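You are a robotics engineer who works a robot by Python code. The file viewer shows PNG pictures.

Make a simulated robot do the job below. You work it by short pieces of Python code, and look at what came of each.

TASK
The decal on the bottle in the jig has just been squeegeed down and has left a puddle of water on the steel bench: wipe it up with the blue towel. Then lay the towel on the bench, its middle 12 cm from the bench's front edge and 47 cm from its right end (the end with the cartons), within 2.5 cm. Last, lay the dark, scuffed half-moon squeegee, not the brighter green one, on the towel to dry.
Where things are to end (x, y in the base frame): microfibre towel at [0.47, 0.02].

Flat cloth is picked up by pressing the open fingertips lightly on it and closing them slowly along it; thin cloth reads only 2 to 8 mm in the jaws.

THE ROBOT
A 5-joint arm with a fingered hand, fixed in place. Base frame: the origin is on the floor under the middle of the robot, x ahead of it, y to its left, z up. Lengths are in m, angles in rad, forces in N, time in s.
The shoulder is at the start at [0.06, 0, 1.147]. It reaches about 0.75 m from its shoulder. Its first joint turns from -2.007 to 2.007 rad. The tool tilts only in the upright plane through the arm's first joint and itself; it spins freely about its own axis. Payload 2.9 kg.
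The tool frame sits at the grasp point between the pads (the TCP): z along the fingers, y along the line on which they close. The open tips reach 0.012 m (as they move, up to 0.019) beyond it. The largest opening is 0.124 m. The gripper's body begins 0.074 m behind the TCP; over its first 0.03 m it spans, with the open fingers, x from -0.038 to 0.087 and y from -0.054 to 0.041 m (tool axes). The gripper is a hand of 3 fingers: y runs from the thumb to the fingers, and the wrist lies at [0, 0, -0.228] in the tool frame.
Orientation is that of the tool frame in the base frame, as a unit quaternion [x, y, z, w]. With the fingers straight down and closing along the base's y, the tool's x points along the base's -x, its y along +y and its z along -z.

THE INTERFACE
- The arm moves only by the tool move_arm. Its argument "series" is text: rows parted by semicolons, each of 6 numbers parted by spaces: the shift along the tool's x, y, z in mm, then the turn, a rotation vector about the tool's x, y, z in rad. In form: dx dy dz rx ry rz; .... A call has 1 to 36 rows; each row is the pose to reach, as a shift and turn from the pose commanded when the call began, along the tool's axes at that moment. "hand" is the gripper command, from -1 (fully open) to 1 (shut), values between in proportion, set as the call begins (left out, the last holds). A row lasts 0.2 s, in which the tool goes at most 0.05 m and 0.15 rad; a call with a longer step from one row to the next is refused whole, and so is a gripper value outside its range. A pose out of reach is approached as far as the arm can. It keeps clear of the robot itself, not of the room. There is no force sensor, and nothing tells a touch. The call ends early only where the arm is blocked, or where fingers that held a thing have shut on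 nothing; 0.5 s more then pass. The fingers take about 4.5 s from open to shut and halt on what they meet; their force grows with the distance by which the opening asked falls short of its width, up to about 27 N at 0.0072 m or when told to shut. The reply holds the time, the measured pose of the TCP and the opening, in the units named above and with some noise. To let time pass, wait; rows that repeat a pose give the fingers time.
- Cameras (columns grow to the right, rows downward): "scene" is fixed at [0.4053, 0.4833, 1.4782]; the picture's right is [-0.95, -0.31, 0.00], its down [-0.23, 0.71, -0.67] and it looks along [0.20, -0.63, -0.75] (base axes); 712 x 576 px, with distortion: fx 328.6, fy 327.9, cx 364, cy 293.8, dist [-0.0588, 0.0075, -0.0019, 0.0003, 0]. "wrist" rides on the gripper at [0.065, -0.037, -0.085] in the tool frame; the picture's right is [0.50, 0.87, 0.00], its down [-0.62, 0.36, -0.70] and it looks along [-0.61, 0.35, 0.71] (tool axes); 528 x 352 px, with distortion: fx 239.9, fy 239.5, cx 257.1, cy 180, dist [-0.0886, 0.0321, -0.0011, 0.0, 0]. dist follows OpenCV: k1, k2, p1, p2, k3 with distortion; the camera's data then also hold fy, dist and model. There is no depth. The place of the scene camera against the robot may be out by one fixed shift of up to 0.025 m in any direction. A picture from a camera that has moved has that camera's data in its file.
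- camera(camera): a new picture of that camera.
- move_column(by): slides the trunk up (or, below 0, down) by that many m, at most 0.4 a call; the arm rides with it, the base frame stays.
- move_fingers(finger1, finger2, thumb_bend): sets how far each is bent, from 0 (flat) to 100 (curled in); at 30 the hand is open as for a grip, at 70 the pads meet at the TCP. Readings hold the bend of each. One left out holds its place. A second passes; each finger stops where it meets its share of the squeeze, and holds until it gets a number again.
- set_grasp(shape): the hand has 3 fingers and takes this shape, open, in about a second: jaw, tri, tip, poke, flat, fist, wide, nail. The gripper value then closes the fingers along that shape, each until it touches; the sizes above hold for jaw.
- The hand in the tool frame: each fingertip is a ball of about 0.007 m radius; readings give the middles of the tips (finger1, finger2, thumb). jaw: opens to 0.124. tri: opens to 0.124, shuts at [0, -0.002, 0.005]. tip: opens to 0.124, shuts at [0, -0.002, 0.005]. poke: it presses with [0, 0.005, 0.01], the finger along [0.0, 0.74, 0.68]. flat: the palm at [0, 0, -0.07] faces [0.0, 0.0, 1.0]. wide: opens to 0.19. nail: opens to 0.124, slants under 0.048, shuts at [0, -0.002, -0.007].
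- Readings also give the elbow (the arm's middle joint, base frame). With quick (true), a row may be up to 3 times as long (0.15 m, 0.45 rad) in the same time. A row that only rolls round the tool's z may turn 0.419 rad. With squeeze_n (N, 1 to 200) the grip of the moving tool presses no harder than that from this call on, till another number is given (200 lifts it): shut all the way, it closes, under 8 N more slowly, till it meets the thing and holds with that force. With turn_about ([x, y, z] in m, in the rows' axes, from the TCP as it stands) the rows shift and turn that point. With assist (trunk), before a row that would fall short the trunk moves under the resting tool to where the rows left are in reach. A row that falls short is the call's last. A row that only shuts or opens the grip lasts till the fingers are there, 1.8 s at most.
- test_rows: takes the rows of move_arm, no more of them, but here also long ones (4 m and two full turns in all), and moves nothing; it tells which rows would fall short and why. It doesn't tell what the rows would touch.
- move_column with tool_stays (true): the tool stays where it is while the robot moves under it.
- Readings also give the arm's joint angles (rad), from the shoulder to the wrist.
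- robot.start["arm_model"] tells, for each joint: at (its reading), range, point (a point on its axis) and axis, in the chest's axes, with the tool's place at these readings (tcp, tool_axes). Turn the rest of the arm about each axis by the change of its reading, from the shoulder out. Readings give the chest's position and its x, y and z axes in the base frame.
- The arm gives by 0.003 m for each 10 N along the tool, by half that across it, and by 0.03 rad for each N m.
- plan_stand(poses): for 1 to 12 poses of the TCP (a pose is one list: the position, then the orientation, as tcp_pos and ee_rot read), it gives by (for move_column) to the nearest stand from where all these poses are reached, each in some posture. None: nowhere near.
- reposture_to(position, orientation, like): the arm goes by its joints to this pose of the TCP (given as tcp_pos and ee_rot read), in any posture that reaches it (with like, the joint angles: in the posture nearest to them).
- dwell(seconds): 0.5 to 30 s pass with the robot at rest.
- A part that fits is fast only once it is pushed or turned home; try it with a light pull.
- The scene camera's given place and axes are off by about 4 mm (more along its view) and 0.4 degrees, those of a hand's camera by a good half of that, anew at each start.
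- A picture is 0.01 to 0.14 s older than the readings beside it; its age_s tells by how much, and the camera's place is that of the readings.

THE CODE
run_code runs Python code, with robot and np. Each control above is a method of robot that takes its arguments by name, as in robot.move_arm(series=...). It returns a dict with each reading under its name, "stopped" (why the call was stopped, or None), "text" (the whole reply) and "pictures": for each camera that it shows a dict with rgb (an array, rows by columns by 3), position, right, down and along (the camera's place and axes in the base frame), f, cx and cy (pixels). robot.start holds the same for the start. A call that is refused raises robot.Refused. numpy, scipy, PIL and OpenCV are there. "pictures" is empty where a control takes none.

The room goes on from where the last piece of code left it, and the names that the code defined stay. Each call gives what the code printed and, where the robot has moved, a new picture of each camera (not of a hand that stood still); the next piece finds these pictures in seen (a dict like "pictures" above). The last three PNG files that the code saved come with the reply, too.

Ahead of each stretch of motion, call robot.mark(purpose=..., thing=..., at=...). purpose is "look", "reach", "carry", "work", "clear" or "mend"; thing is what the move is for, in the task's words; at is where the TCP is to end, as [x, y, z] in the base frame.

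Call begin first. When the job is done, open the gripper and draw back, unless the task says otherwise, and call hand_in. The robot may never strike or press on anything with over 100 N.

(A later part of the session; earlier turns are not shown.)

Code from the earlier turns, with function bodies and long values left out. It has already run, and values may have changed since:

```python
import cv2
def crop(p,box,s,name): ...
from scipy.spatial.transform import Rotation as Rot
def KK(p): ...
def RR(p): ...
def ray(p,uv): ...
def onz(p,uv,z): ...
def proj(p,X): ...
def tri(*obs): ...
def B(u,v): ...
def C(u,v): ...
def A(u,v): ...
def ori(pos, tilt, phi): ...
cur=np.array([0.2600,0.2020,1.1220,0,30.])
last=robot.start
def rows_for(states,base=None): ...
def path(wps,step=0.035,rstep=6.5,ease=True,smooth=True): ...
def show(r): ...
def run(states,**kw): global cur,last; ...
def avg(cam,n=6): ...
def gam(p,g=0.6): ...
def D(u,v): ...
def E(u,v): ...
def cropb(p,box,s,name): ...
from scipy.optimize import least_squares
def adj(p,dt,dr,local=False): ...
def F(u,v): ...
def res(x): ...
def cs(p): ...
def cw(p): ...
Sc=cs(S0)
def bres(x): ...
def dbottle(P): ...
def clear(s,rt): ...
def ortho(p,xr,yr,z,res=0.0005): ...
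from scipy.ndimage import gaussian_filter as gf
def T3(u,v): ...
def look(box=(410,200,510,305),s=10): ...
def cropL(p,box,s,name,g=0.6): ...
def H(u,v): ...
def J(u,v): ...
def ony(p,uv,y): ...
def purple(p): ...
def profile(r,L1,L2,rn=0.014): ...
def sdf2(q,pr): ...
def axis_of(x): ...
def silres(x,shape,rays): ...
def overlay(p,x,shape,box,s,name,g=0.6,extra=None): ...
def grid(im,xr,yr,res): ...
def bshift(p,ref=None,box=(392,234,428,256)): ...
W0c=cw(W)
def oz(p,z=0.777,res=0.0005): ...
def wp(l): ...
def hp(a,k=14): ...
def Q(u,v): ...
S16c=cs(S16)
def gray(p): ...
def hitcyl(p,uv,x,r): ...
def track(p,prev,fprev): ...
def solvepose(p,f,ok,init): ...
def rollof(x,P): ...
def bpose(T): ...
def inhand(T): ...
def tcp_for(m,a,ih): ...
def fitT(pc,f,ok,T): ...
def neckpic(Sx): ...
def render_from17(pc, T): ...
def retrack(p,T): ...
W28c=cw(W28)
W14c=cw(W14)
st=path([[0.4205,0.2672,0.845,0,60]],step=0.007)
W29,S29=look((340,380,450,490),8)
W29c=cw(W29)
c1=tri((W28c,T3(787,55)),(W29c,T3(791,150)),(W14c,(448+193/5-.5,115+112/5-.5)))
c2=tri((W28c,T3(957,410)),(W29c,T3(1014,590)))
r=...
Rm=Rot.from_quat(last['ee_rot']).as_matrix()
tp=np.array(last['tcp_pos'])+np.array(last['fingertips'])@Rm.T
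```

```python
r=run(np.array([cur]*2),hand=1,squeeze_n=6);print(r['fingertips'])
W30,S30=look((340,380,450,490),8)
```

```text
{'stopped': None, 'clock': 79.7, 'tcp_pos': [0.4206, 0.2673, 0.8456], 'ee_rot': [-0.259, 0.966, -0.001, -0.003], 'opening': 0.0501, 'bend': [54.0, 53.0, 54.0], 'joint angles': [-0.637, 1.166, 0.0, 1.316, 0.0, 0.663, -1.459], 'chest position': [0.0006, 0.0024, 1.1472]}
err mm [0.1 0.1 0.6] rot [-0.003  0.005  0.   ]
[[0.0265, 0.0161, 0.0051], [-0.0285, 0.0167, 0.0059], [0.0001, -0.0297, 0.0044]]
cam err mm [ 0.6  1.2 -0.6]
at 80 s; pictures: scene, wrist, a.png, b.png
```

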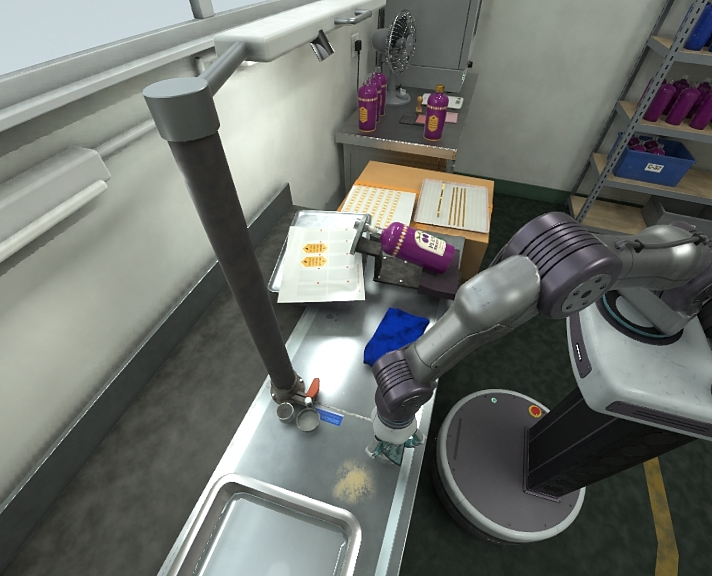

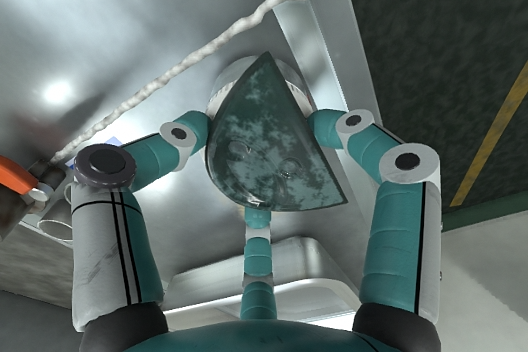

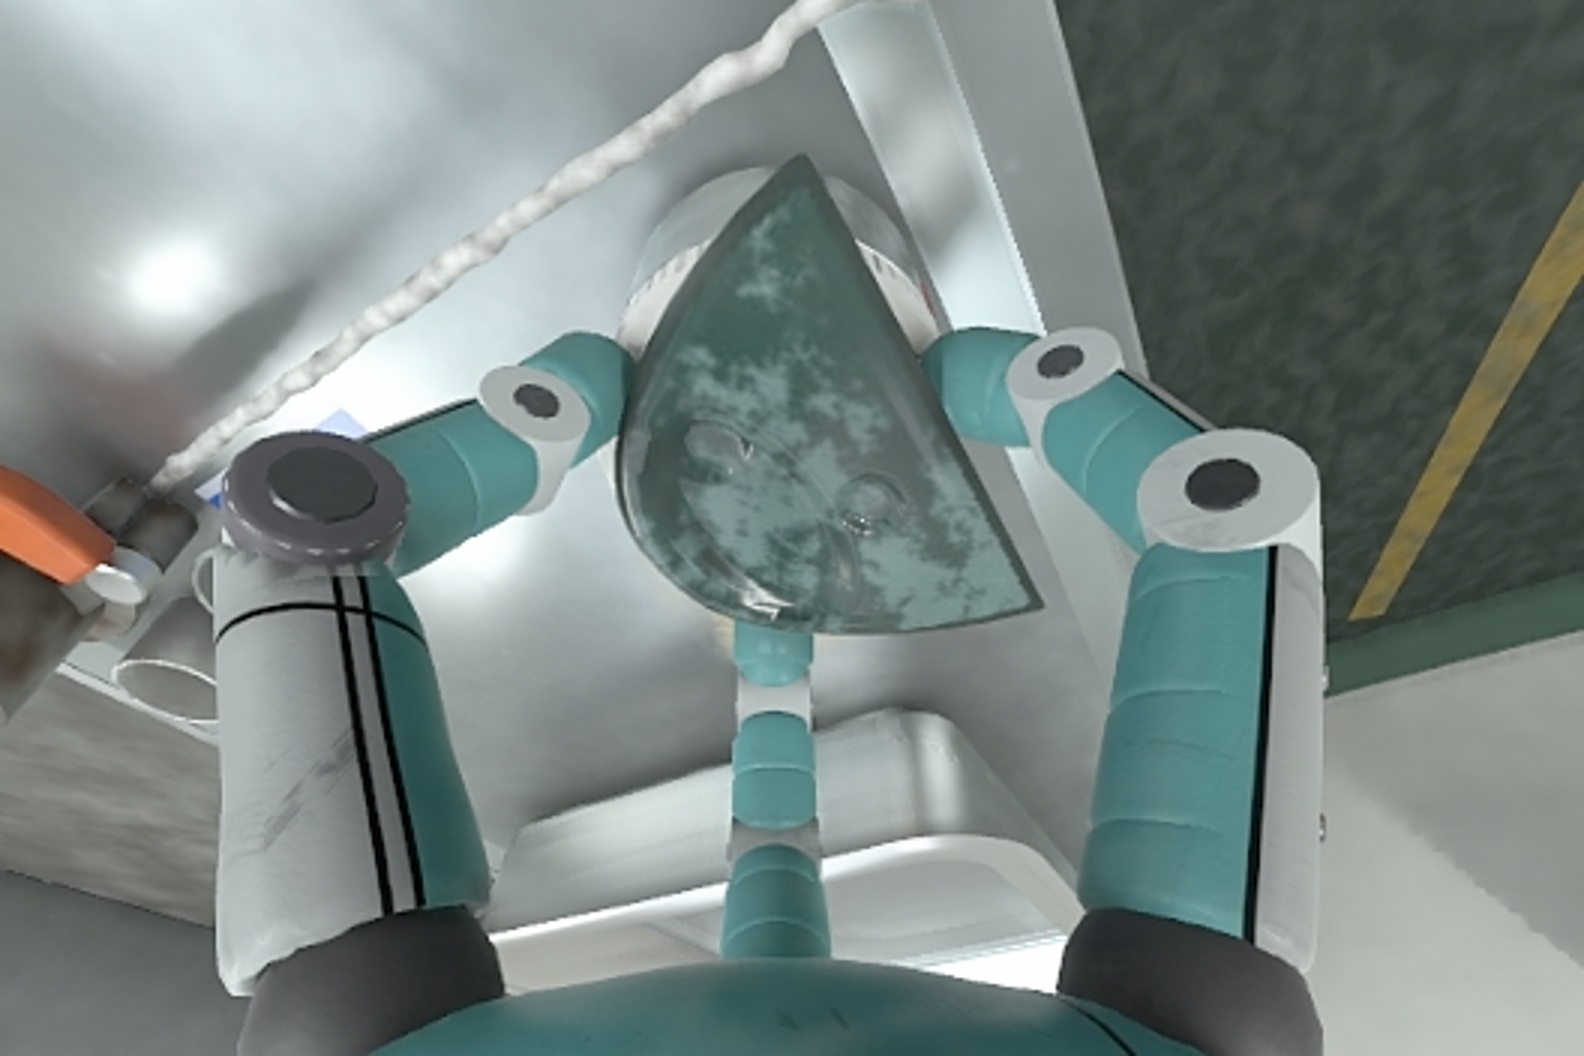

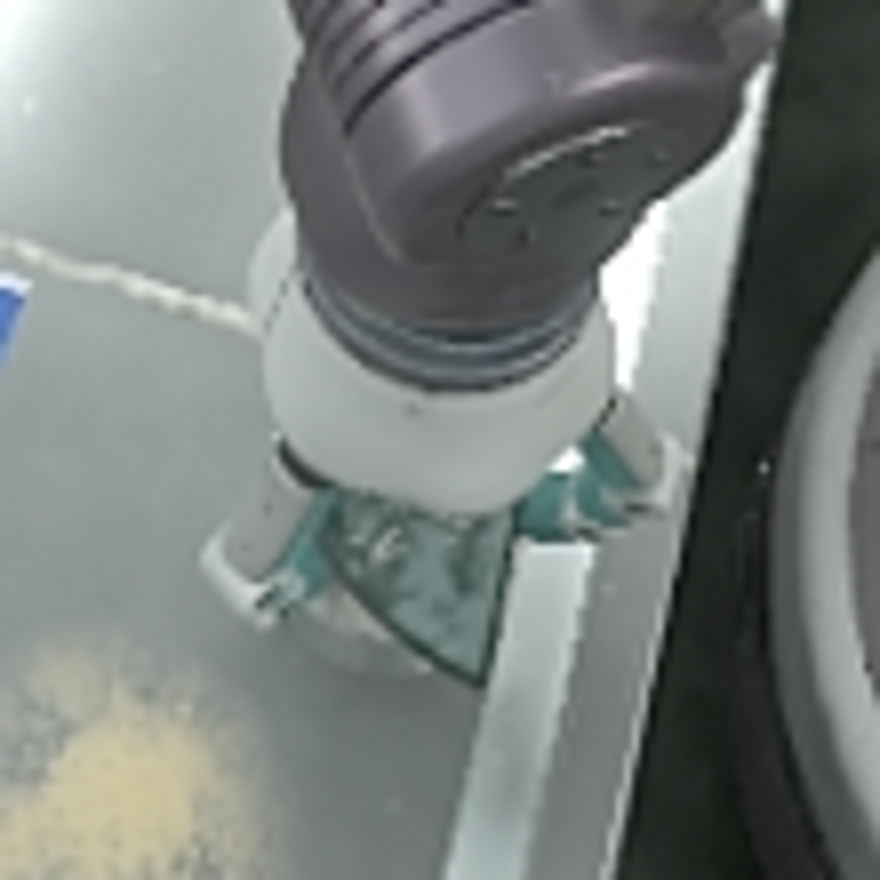

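```python
def towel(p,z=0.788,fill=True):
    xr,yr=(0.36,0.60),(-0.12,0.18);a=ortho(p,xr,yr,z);m=((a[...,2]>1.6*a[...,0]+10)&(a[...,2]>1.3*a[...,1])).astype(np.uint8)
    c=max(cv2.findContours(m,cv2.RETR_EXTERNAL,cv2.CHAIN_APPROX_NONE)[0],key=cv2.contourArea);M=cv2.moments(c);(u,v),(w,h),an=cv2.minAreaRect(c)
    print('centroid',round(xr[1]-M['m01']/M['m00']*.0005,4),round(yr[1]-M['m10']/M['m00']*.0005,4),'rect',round(xr[1]-v*.0005,4),round(yr[1]-u*.0005,4),round(w*.0005,3),round(h*.0005,3),round(an,1))
towel(S16c)
robot.mark(purpose='carry',thing='dark, scuffed half-moon squeegee',at=[0.474,0.018,0.798])
r=run(np.array([[0.4205,0.2672,zz,0,60] for zz in(0.849,0.856,0.864,0.872)]))
w=robot.camera(camera='wrist')['pictures']['wrist']
cc=np.corrcoef(gray(w)[110:200,225:305].ravel(),gray(W30)[110:200,225:305].ravel())[0,1];print('match',cc)
if cc>0.6 and abs(r['opening']-0.05)<0.005:
    r=run(path([[0.428,0.235,0.884,0,59],[0.462,0.09,0.872,0,53],[0.474,0.018,0.828,0,50]],step=0.026));print(r['fingertips'])
W31,S31=look((330,280,480,460),6)
```

```text
centroid 0.4691 0.015 rect 0.4723 0.0161 0.203 0.113 11.4
{'stopped': None, 'clock': 81.0, 'tcp_pos': [0.4207, 0.2685, 0.8718], 'ee_rot': [-0.259, 0.966, -0.001, -0.003], 'opening': 0.0338, 'bend': [63.0, 62.0, 60.0], 'joint angles': [-0.639, 1.098, 0.0, 1.339, 0.0, 0.709, -1.457], 'chest position': [0.0007, 0.0024, 1.1471]}
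err mm [ 0.2  1.3 -0.2] rot [-0.003  0.005  0.   ]
match 0.17192681540813018
cam err mm [-0.2  1.4 -0.7]
at 81 s; pictures: scene, wrist, a.png, b.png
```

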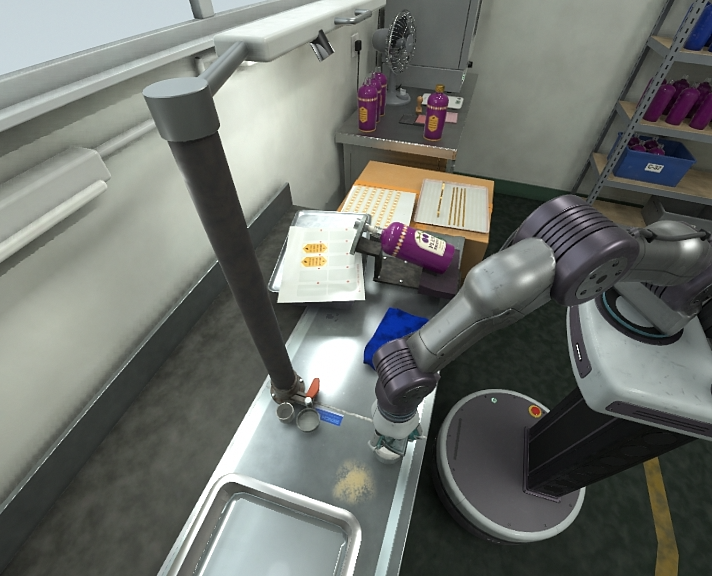

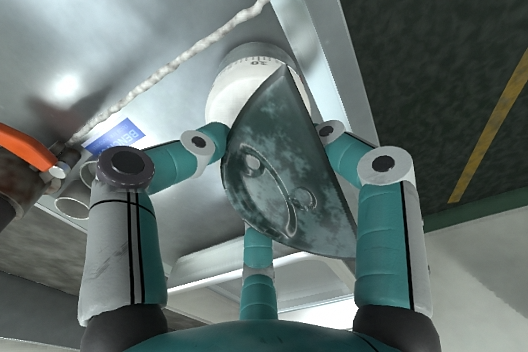

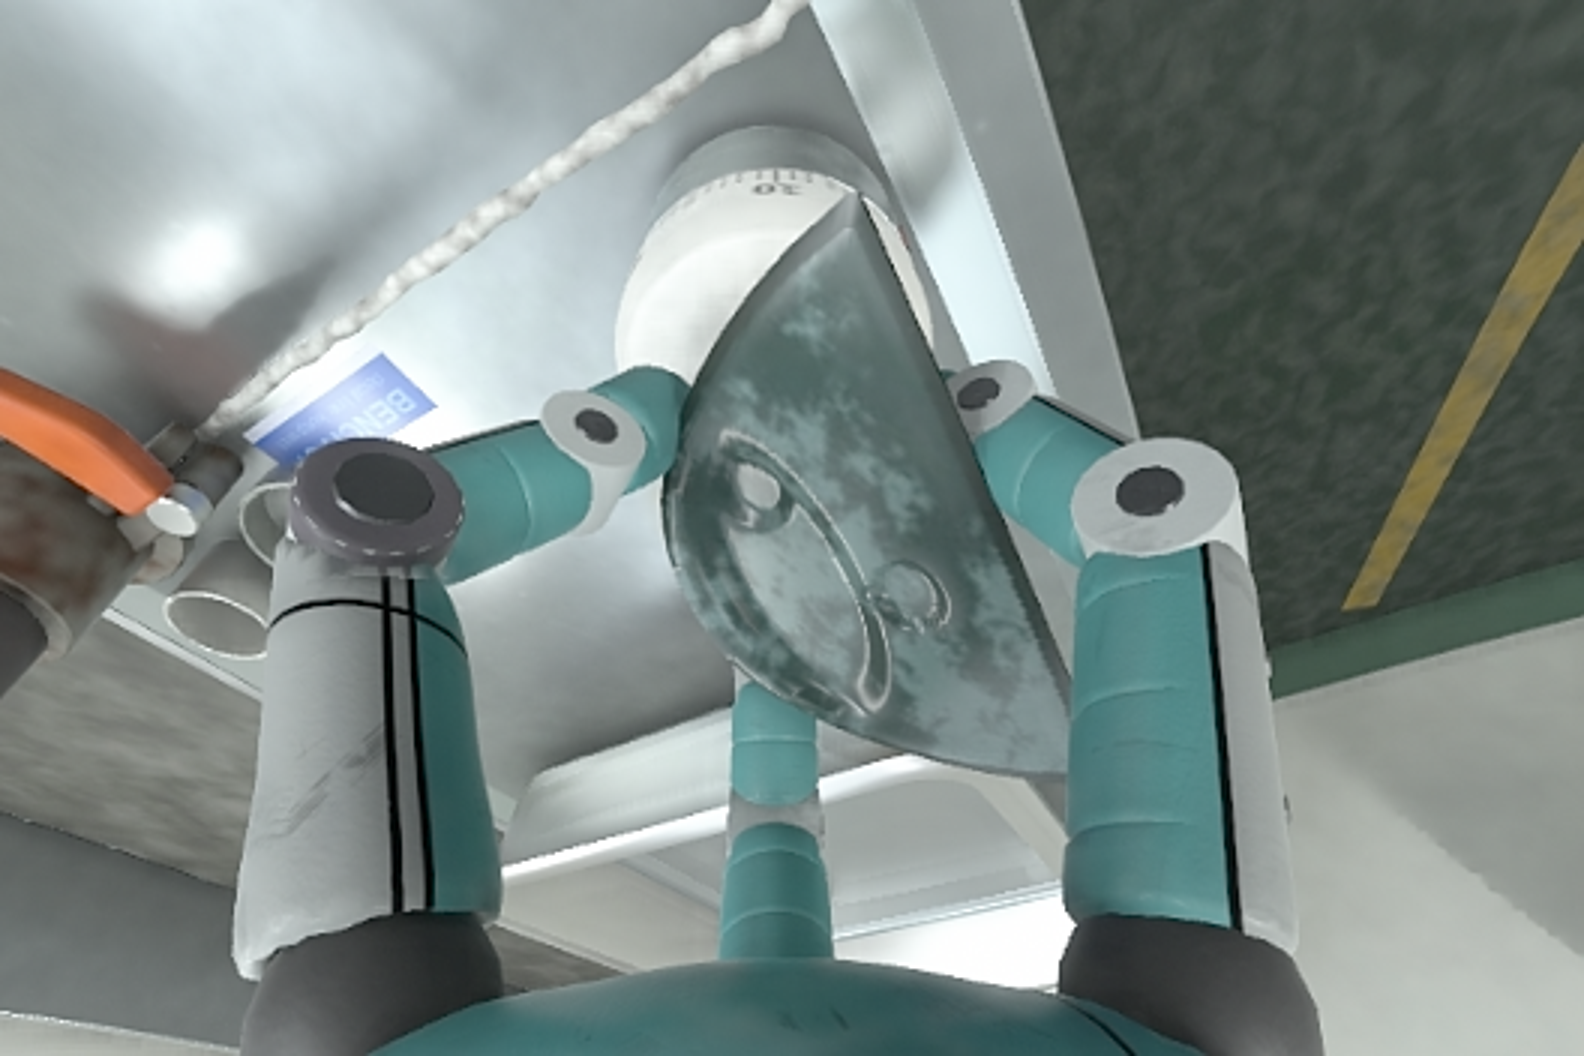

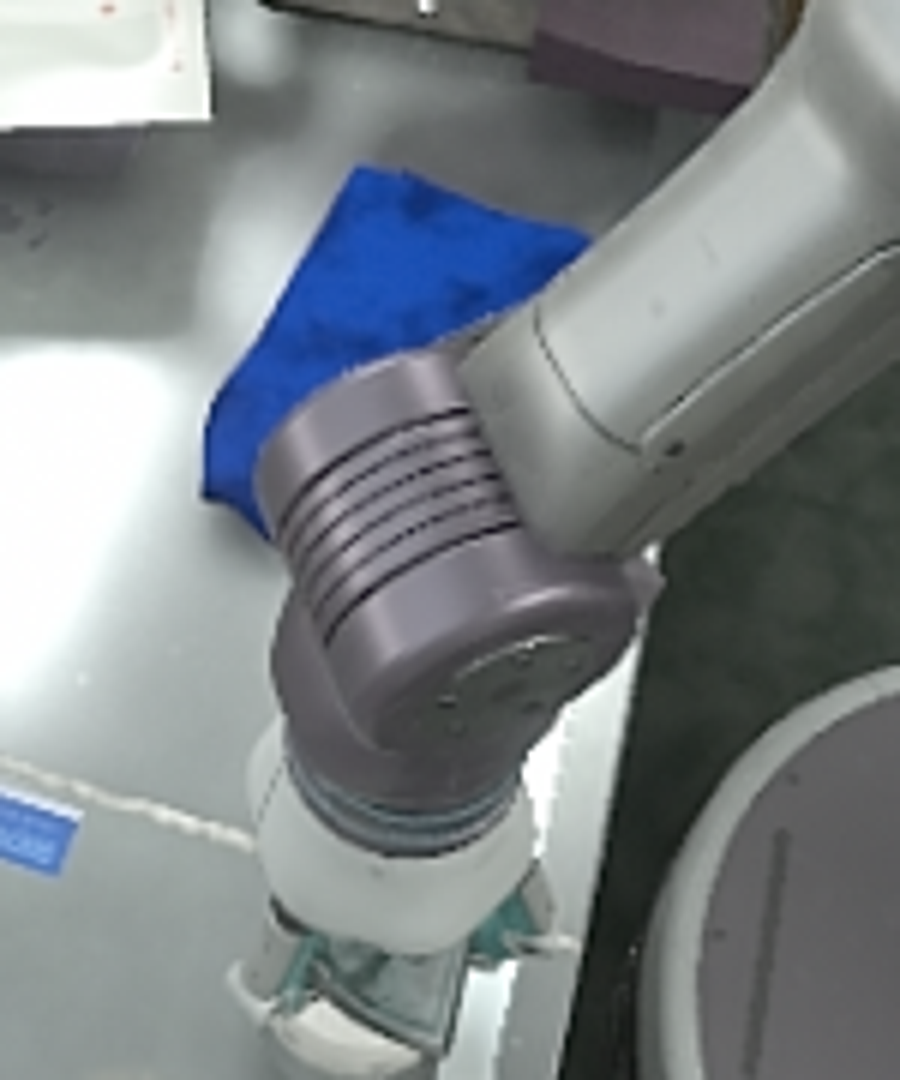

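```python
print(last['fingertips'],np.hypot(*np.array(last['fingertips'])[:,:2].T))
W32=avg('wrist',6)
print(np.corrcoef(gray(w)[110:240,225:345].ravel(),gray(W32)[110:240,225:345].ravel())[0,1],np.corrcoef(gray(W31)[110:240,225:345].ravel(),gray(W32)[110:240,225:345].ravel())[0,1])
# squeegee pose from landmarks
lm29=[((791,150),0.8405),((703,445),0.844),((856,498),0.844),((742,272),0.8425),((1014,590),0.8415)]
Psq=np.array([onz(W29c,T3(*u),z) for u,z in lm29]);csq=np.array([0.417,0.268,0.841])
u32=np.array([T3(*u) for u in[(857,190),(760,495),(910,595),(815,322)]]);W32c=cw(W32);S31c=cs(S31)
def fsq(x):
    P=Rot.from_rotvec(x[3:]).apply(Psq-csq)+csq+x[:3]
    return np.r_[(proj(W32c,P[:4])-u32).ravel(),(proj(S31c,P[4])[0]-(330+441/6-.5,280+1057/6-.5))*2]
s=least_squares(fsq,[0,0,0.035,0,0,0]);print((csq+s.x[:3]-cur[:3]).round(4),np.degrees(s.x[3:]).round(1),s.fun.round(1))
print((Rot.from_rotvec(s.x[3:]).apply(np.vstack([Psq[[0,4]],[[0.445,0.268,0.84],[0.432,0.243,0.84]]])-csq)+csq+s.x[:3]-cur[:3]).round(4))
```

```text
[[0.0165, 0.0094, 0.0028], [-0.0181, 0.0096, 0.0031], [0.0001, -0.0201, 0.0039]] [0.01898973 0.02048829 0.02010025]
0.9996592106278414 0.99984751897782
[-0.0096  0.0083  0.0115] [27.2 20.7  5. ] [ 1.4  1.8  0.9 -0.6 -0.3  1.1 -2.6 -2.4  1.   0.6]
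[[-0.0309 -0.0324 -0.0011]
 [-0.0303  0.0433  0.0393]
 [ 0.0162  0.0133  0.0017]
 [ 0.004  -0.011  -0.0057]]
at 81 s; pictures: none, as the robot has not moved
```

```python
r=run(path([[0.428,0.235,0.876,0,59],[0.46,0.11,0.858,0,54],[0.473,0.018,0.825,0,50]],step=0.022),hand=0.63);print(r['fingertips'])
W33,S33=look((330,280,480,460),6)
W33c=cw(W33)
for xr_,yr_ in [((0.43,0.47),(-0.03,0.0)),((0.49,0.515),(0.03,0.08))]:
    sc=[];zs=np.arange(0.778,0.805,0.001)
    for z in zs:
        a=ortho(S16c,xr_,yr_,z);b=ortho(W33c,xr_,yr_,z);m=cv2.erode((b[...,2]>1.8*b[...,1]).astype(np.uint8),np.ones((9,9)))>0
        sc.append(np.corrcoef(a[...,2][m],gf(b[...,2],2)[m])[0,1] if m.sum()>300 else 0)
    print(zs[np.argmax(sc)].round(3),np.max(sc))
```

```text
{'stopped': None, 'clock': 84.1, 'tcp_pos': [0.4723, 0.0198, 0.8247], 'ee_rot': [-0.174, 0.985, -0.001, 0.0], 'opening': 0.022, 'bend': [65.0, 64.0, 63.0], 'joint angles': [-0.045, 1.138, 0.0, 1.538, 0.0, 0.466, -1.873], 'chest position': [0.0024, 0.0014, 1.147]}
err mm [-0.7  1.8 -0.3] rot [-0.002 -0.     0.001]
[[0.0139, 0.0083, 0.0047], [-0.0138, 0.0078, 0.0037], [-0.0006, -0.0164, 0.0051]]
cam err mm [-0.6  1.8 -0.8]
0.794 0.9017799106130714
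0.778 0.0
at 84 s; pictures: scene, wrist, a.png, b.png
```

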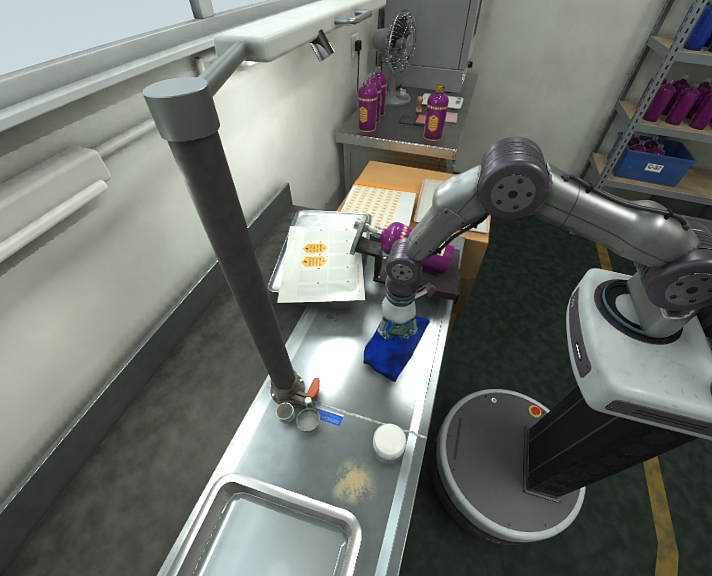

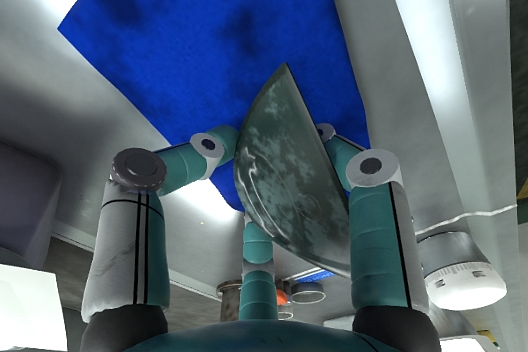

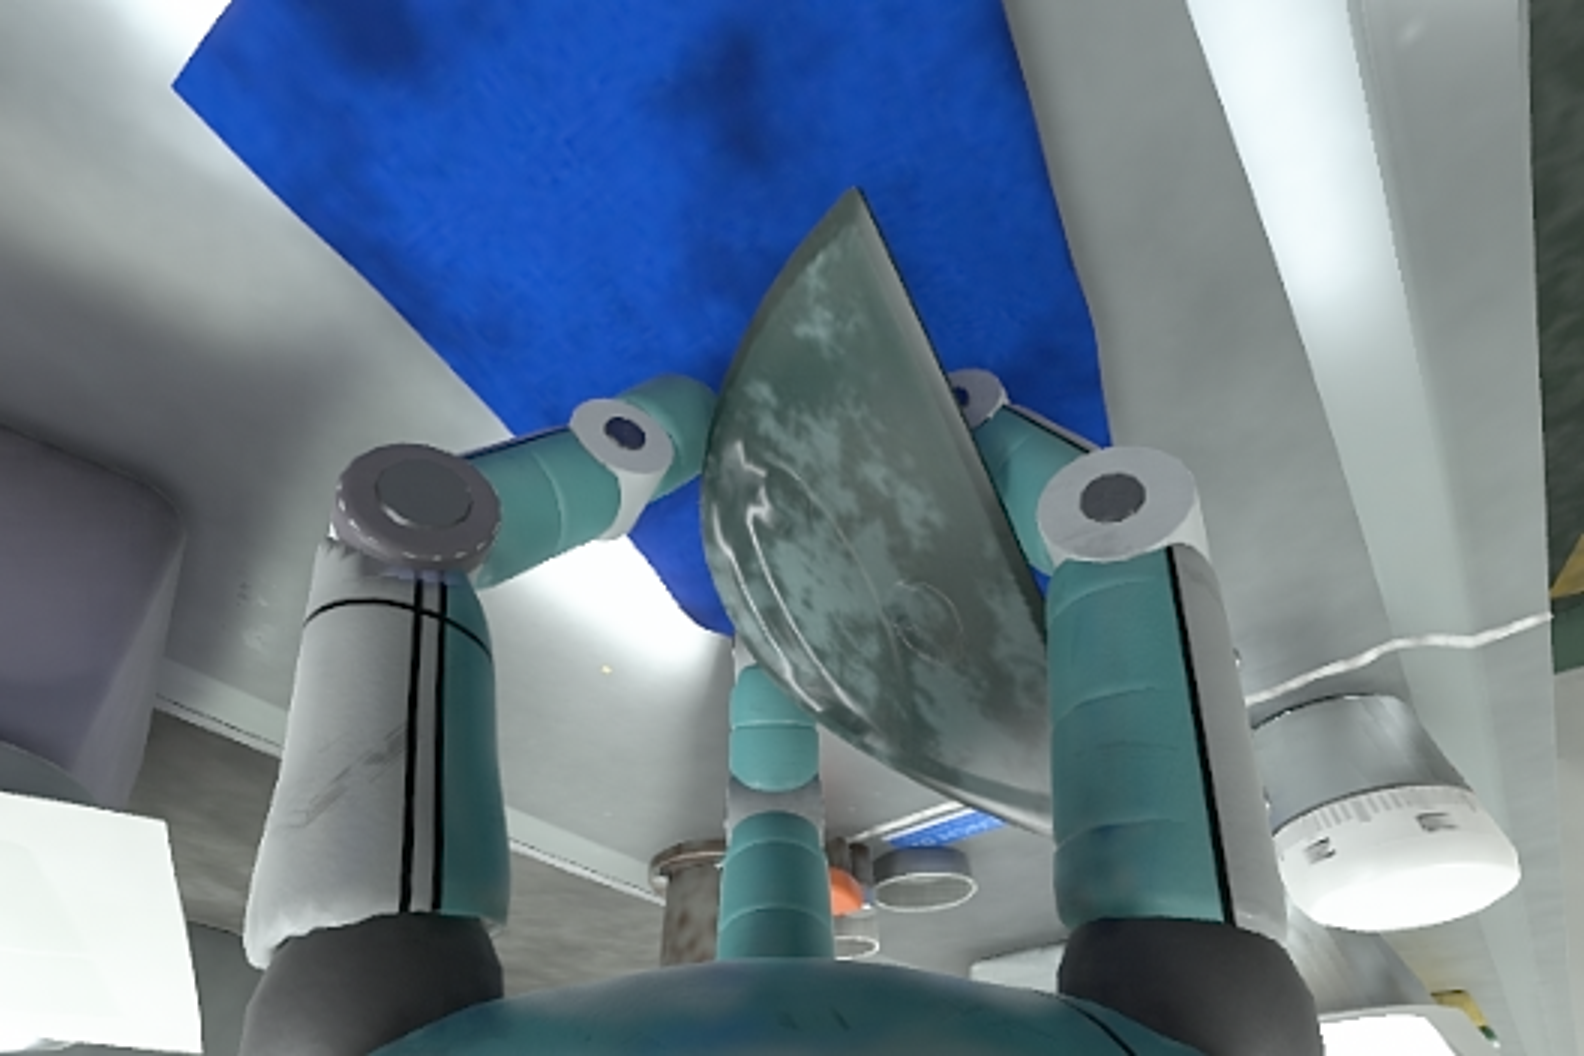

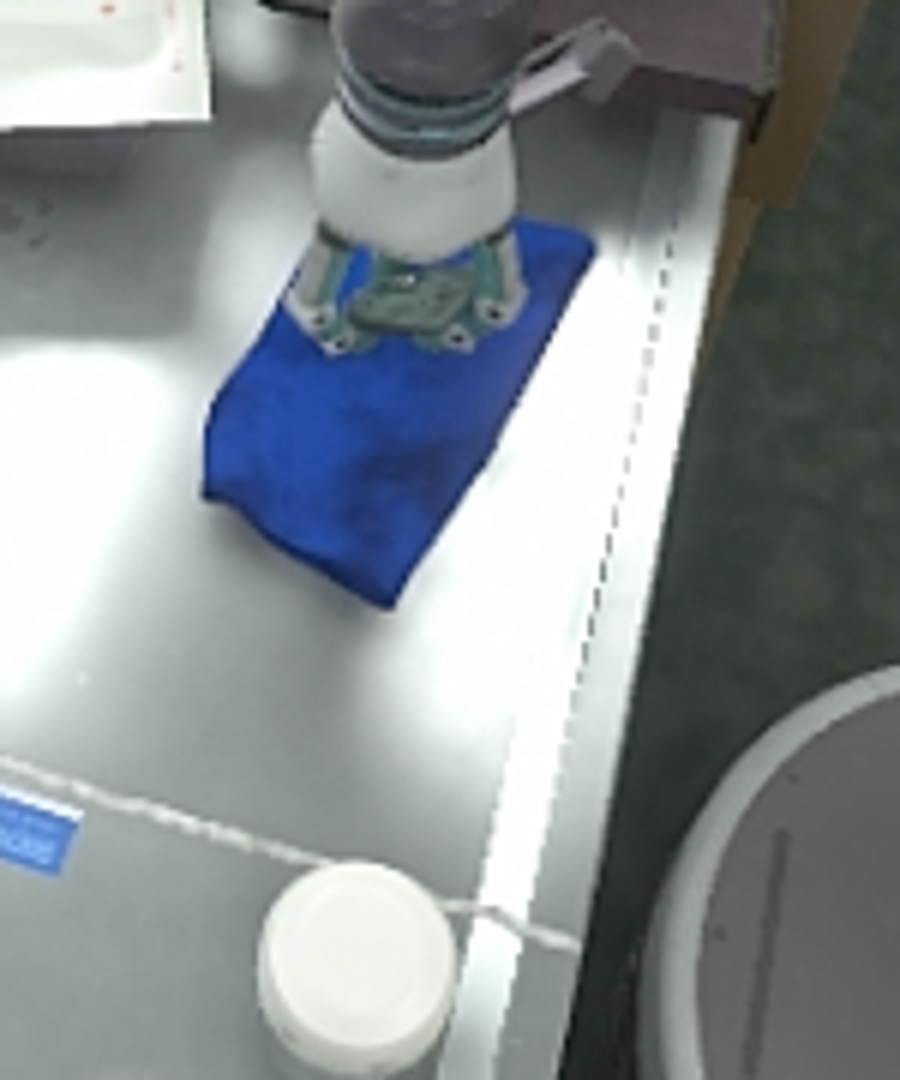

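```python
r=run(np.array([[0.474,0.016,zz,0,50] for zz in(0.819,0.811,0.805,0.802)]))
robot.mark(purpose='clear',thing='dark, scuffed half-moon squeegee',at=[0.474,0.016,0.802])
r=run(np.array([cur]*2),hand=-0.3);print(r['fingertips'])
W34,S34=look((330,280,480,460),6)
```

```text
{'stopped': None, 'clock': 85.4, 'tcp_pos': [0.4736, 0.0179, 0.802], 'ee_rot': [-0.174, 0.985, -0.001, 0.0], 'opening': 0.0214, 'bend': [63.0, 62.0, 63.0], 'joint angles': [-0.04, 1.208, 0.0, 1.489, 0.0, 0.442, -1.878], 'chest position': [0.0024, 0.0015, 1.147]}
err mm [-0.4  1.9  0. ] rot [-0.002 -0.     0.001]
{'stopped': None, 'clock': 86.5, 'tcp_pos': [0.4752, 0.0181, 0.8017], 'ee_rot': [-0.174, 0.985, -0.001, 0.0], 'opening': 0.0797, 'bend': [44.0, 44.0, 45.0], 'joint angles': [-0.04, 1.211, 0.0, 1.485, 0.0, 0.443, -1.88], 'chest position': [0.0024, 0.0014, 1.147]}
err mm [ 1.2  2.1 -0.3] rot [-0.002 -0.     0.001]
[[0.0389, 0.0232, 0.0049], [-0.0409, 0.0232, 0.0054], [-0.0003, -0.0469, 0.0043]]
cam err mm [ 2.   0.8 -2.3]
at 87 s; pictures: scene, wrist, a.png, b.png
```

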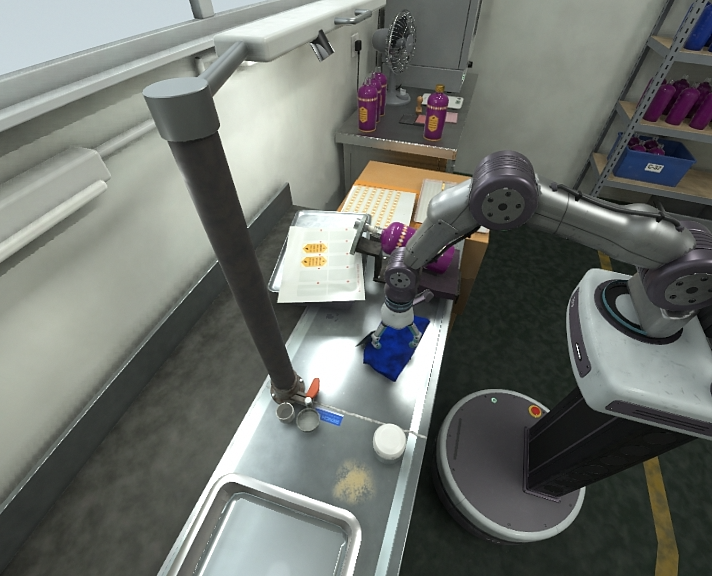

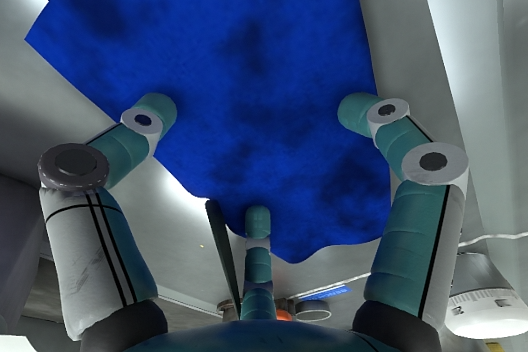

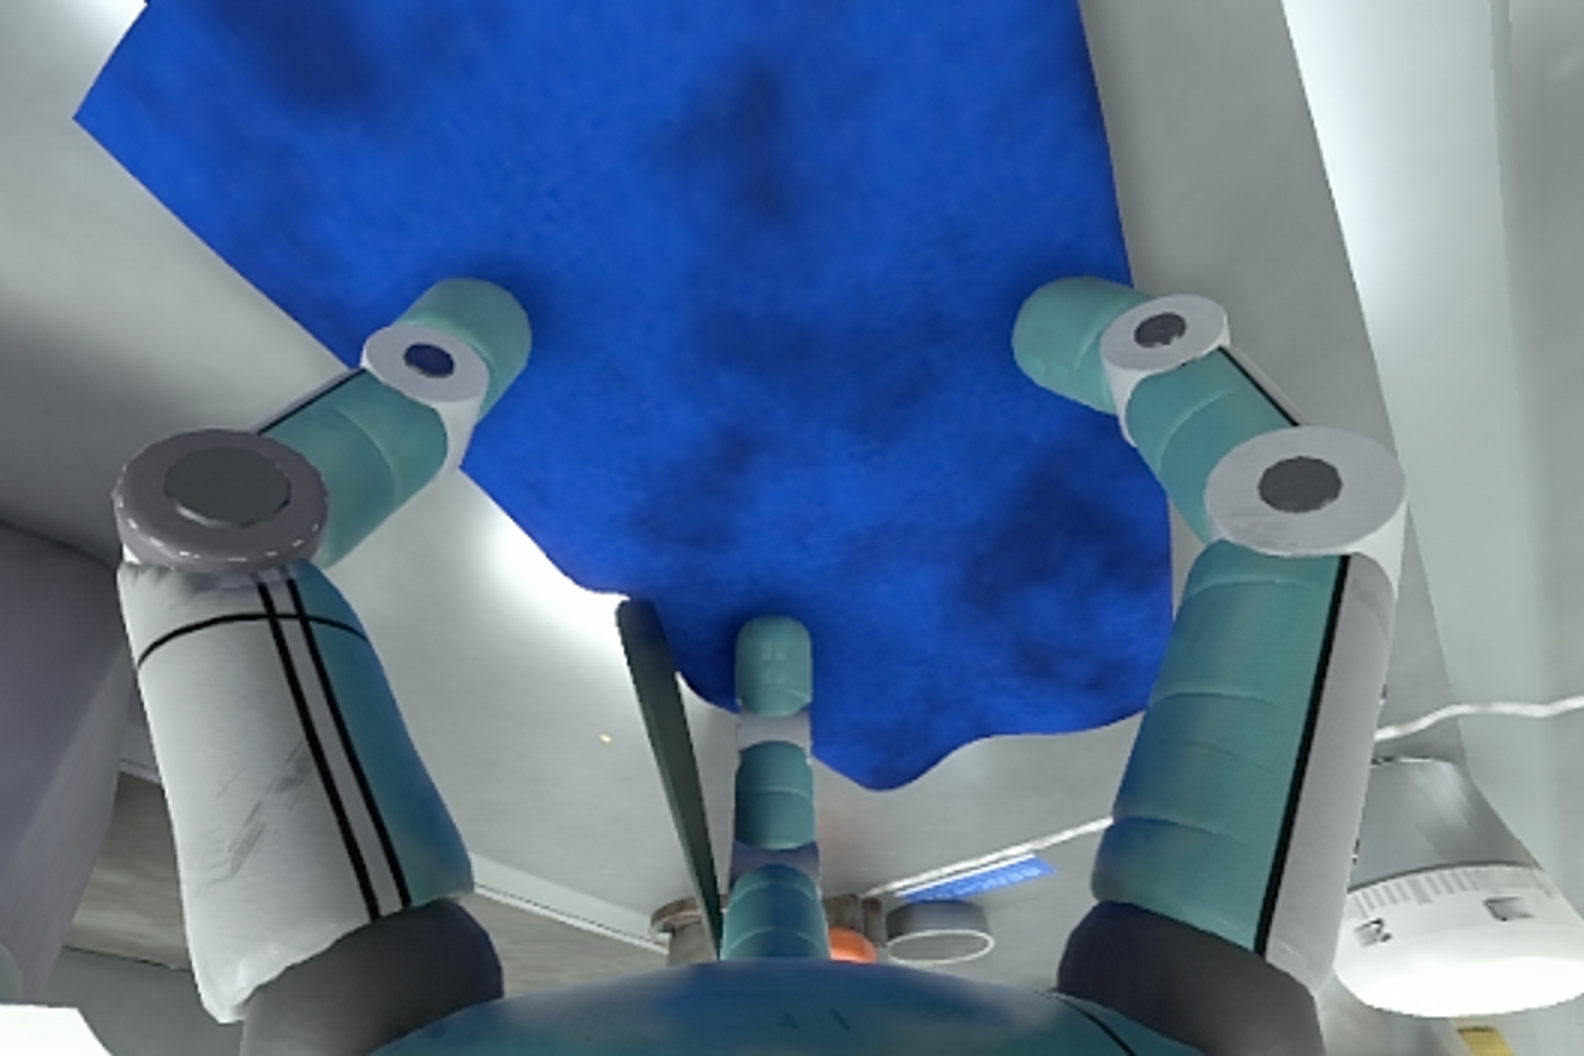

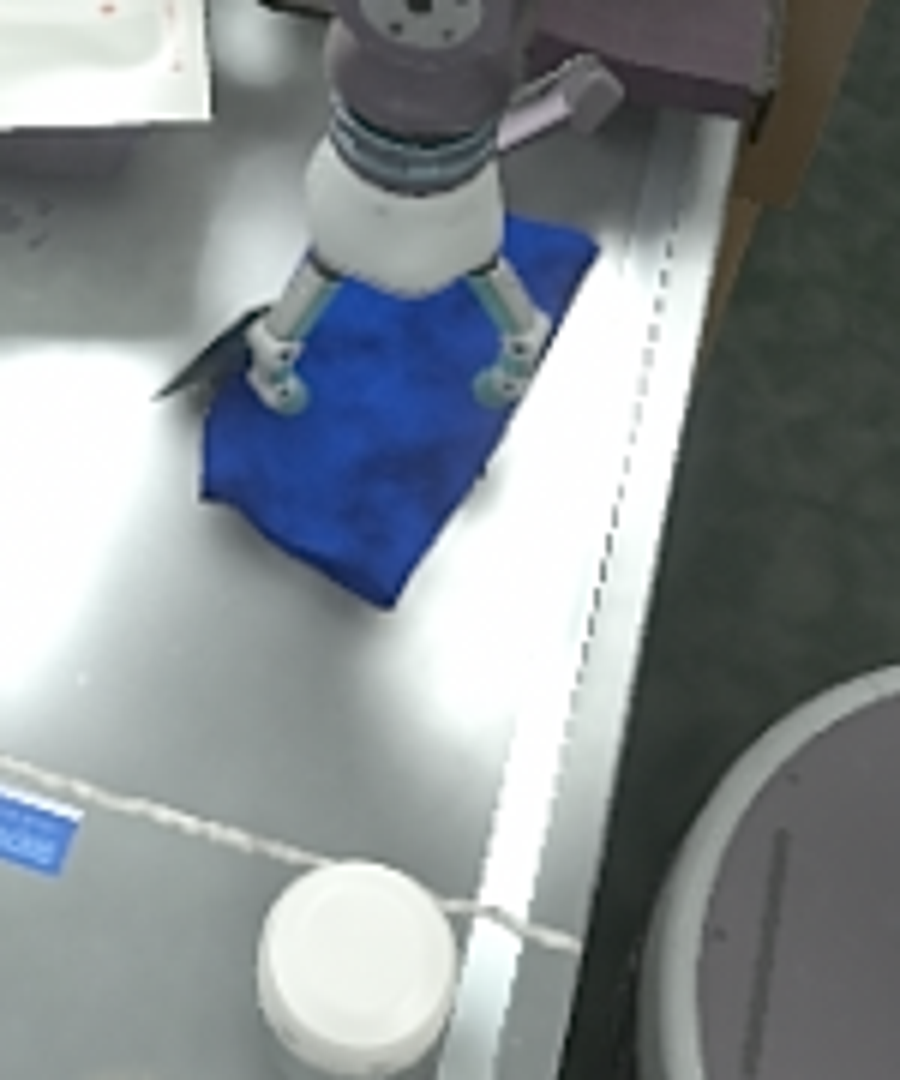

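```python
W35=avg('wrist',12);S35=avg('scene',20);W35c=cw(W35);S35c=cs(S35)
cropL(W35,(180,180,300,335),8,'a.png',0.5);cropL(S35,(345,315,405,365),20,'b.png',0.6)
def U(u,v):return(330+u/6-.5,280+v/6-.5)
print(tri((W35c,T3(718,958)),(S35c,U(155,398))),tri((W35c,T3(650,600)),(S35c,U(272,305))))
Rm=Rot.from_quat(last['ee_rot']).as_matrix();print((np.array(last['tcp_pos'])+np.array(last['fingertips'])@Rm.T).round(4))
```

```text
(array([0.5487, 0.0895, 0.8365]), [0.0046, 0.0046]) (array([0.516 , 0.0194, 0.8016]), [0.0064, 0.0064])
[[ 0.4307  0.0266  0.7968]
 [ 0.5057  0.0539  0.7962]
 [ 0.4916 -0.0259  0.7975]]
at 87 s; pictures: a.png, b.png
```

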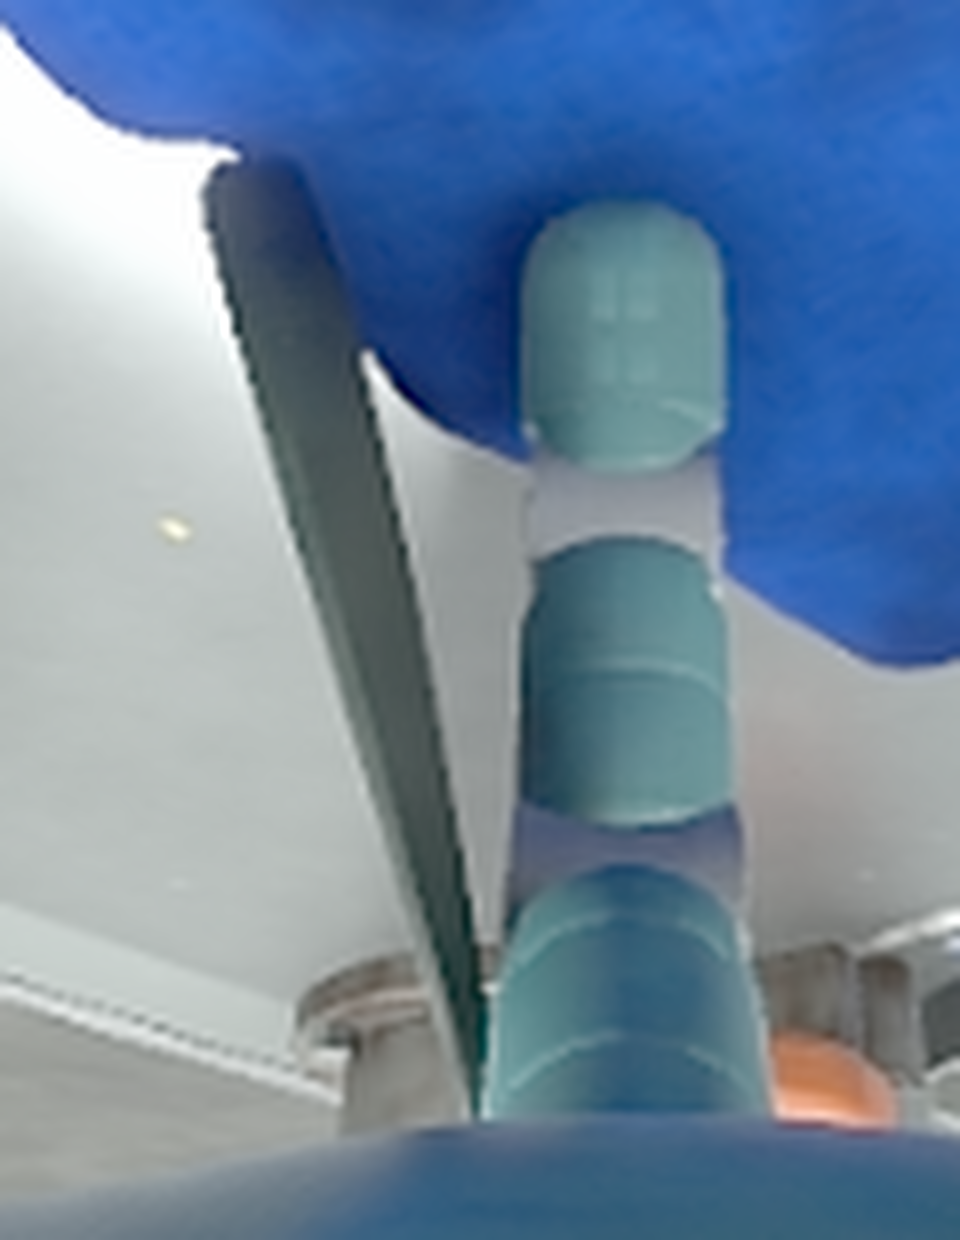

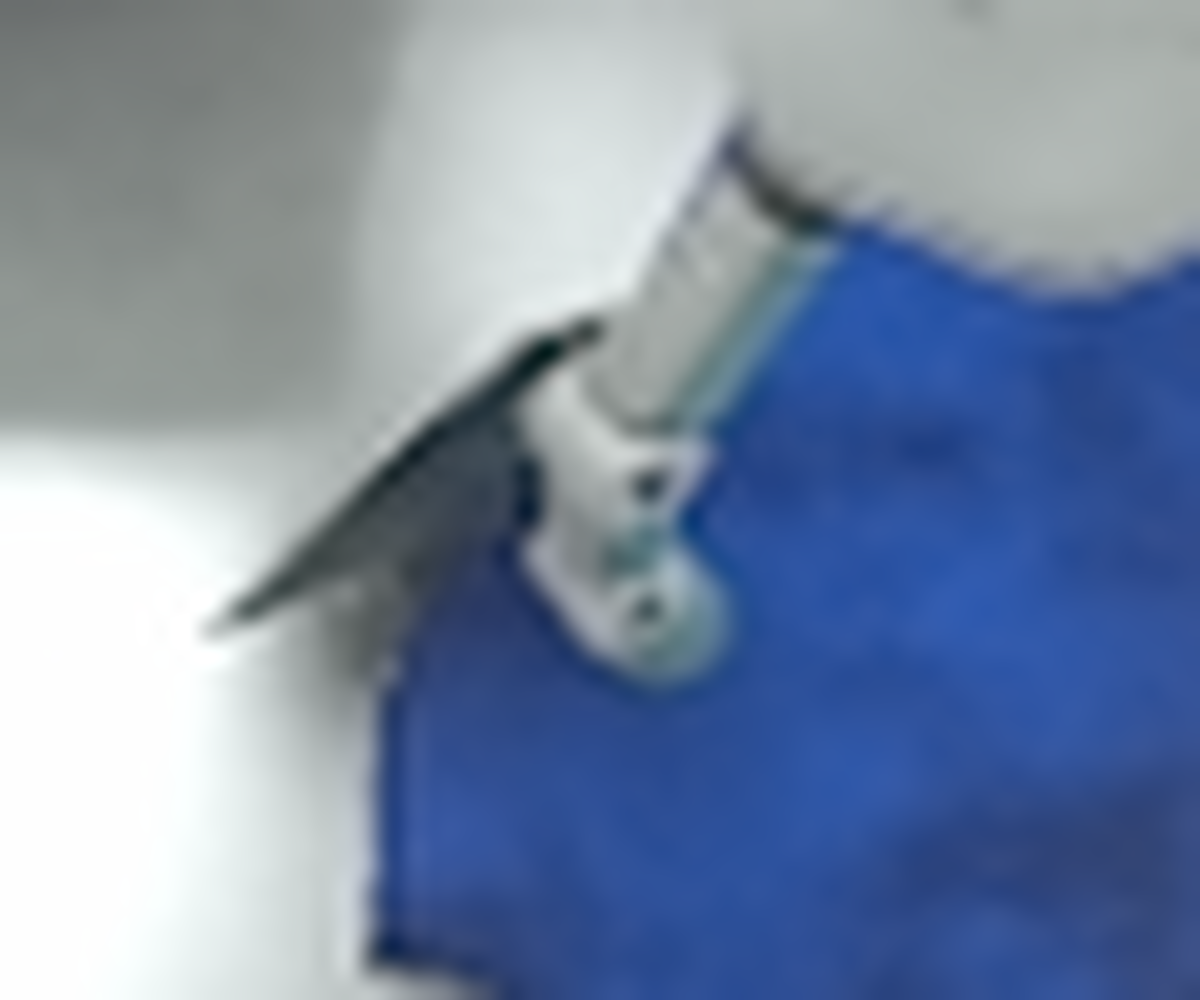

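```python
robot.mark(purpose='mend',thing='dark, scuffed half-moon squeegee',at=[0.442,0.046,0.812])
r=run(path([[0.466,0.023,0.807,0,50],[0.442,0.046,0.812,0,50]],step=0.0045))
W36,S36=look((330,280,480,460),6)
```

```text
{'stopped': None, 'clock': 89.2, 'tcp_pos': [0.4426, 0.0469, 0.8122], 'ee_rot': [-0.174, 0.985, -0.001, 0.0], 'opening': 0.0797, 'bend': [44.0, 44.0, 45.0], 'joint angles': [-0.119, 1.124, 0.0, 1.688, 0.0, 0.33, -1.801], 'chest position': [0.0022, 0.0016, 1.147]}
err mm [0.6 0.9 0.2] rot [-0.002 -0.     0.001]
cam err mm [0.1 0.1 0. ]
at 89 s; pictures: scene, wrist, a.png, b.png
```

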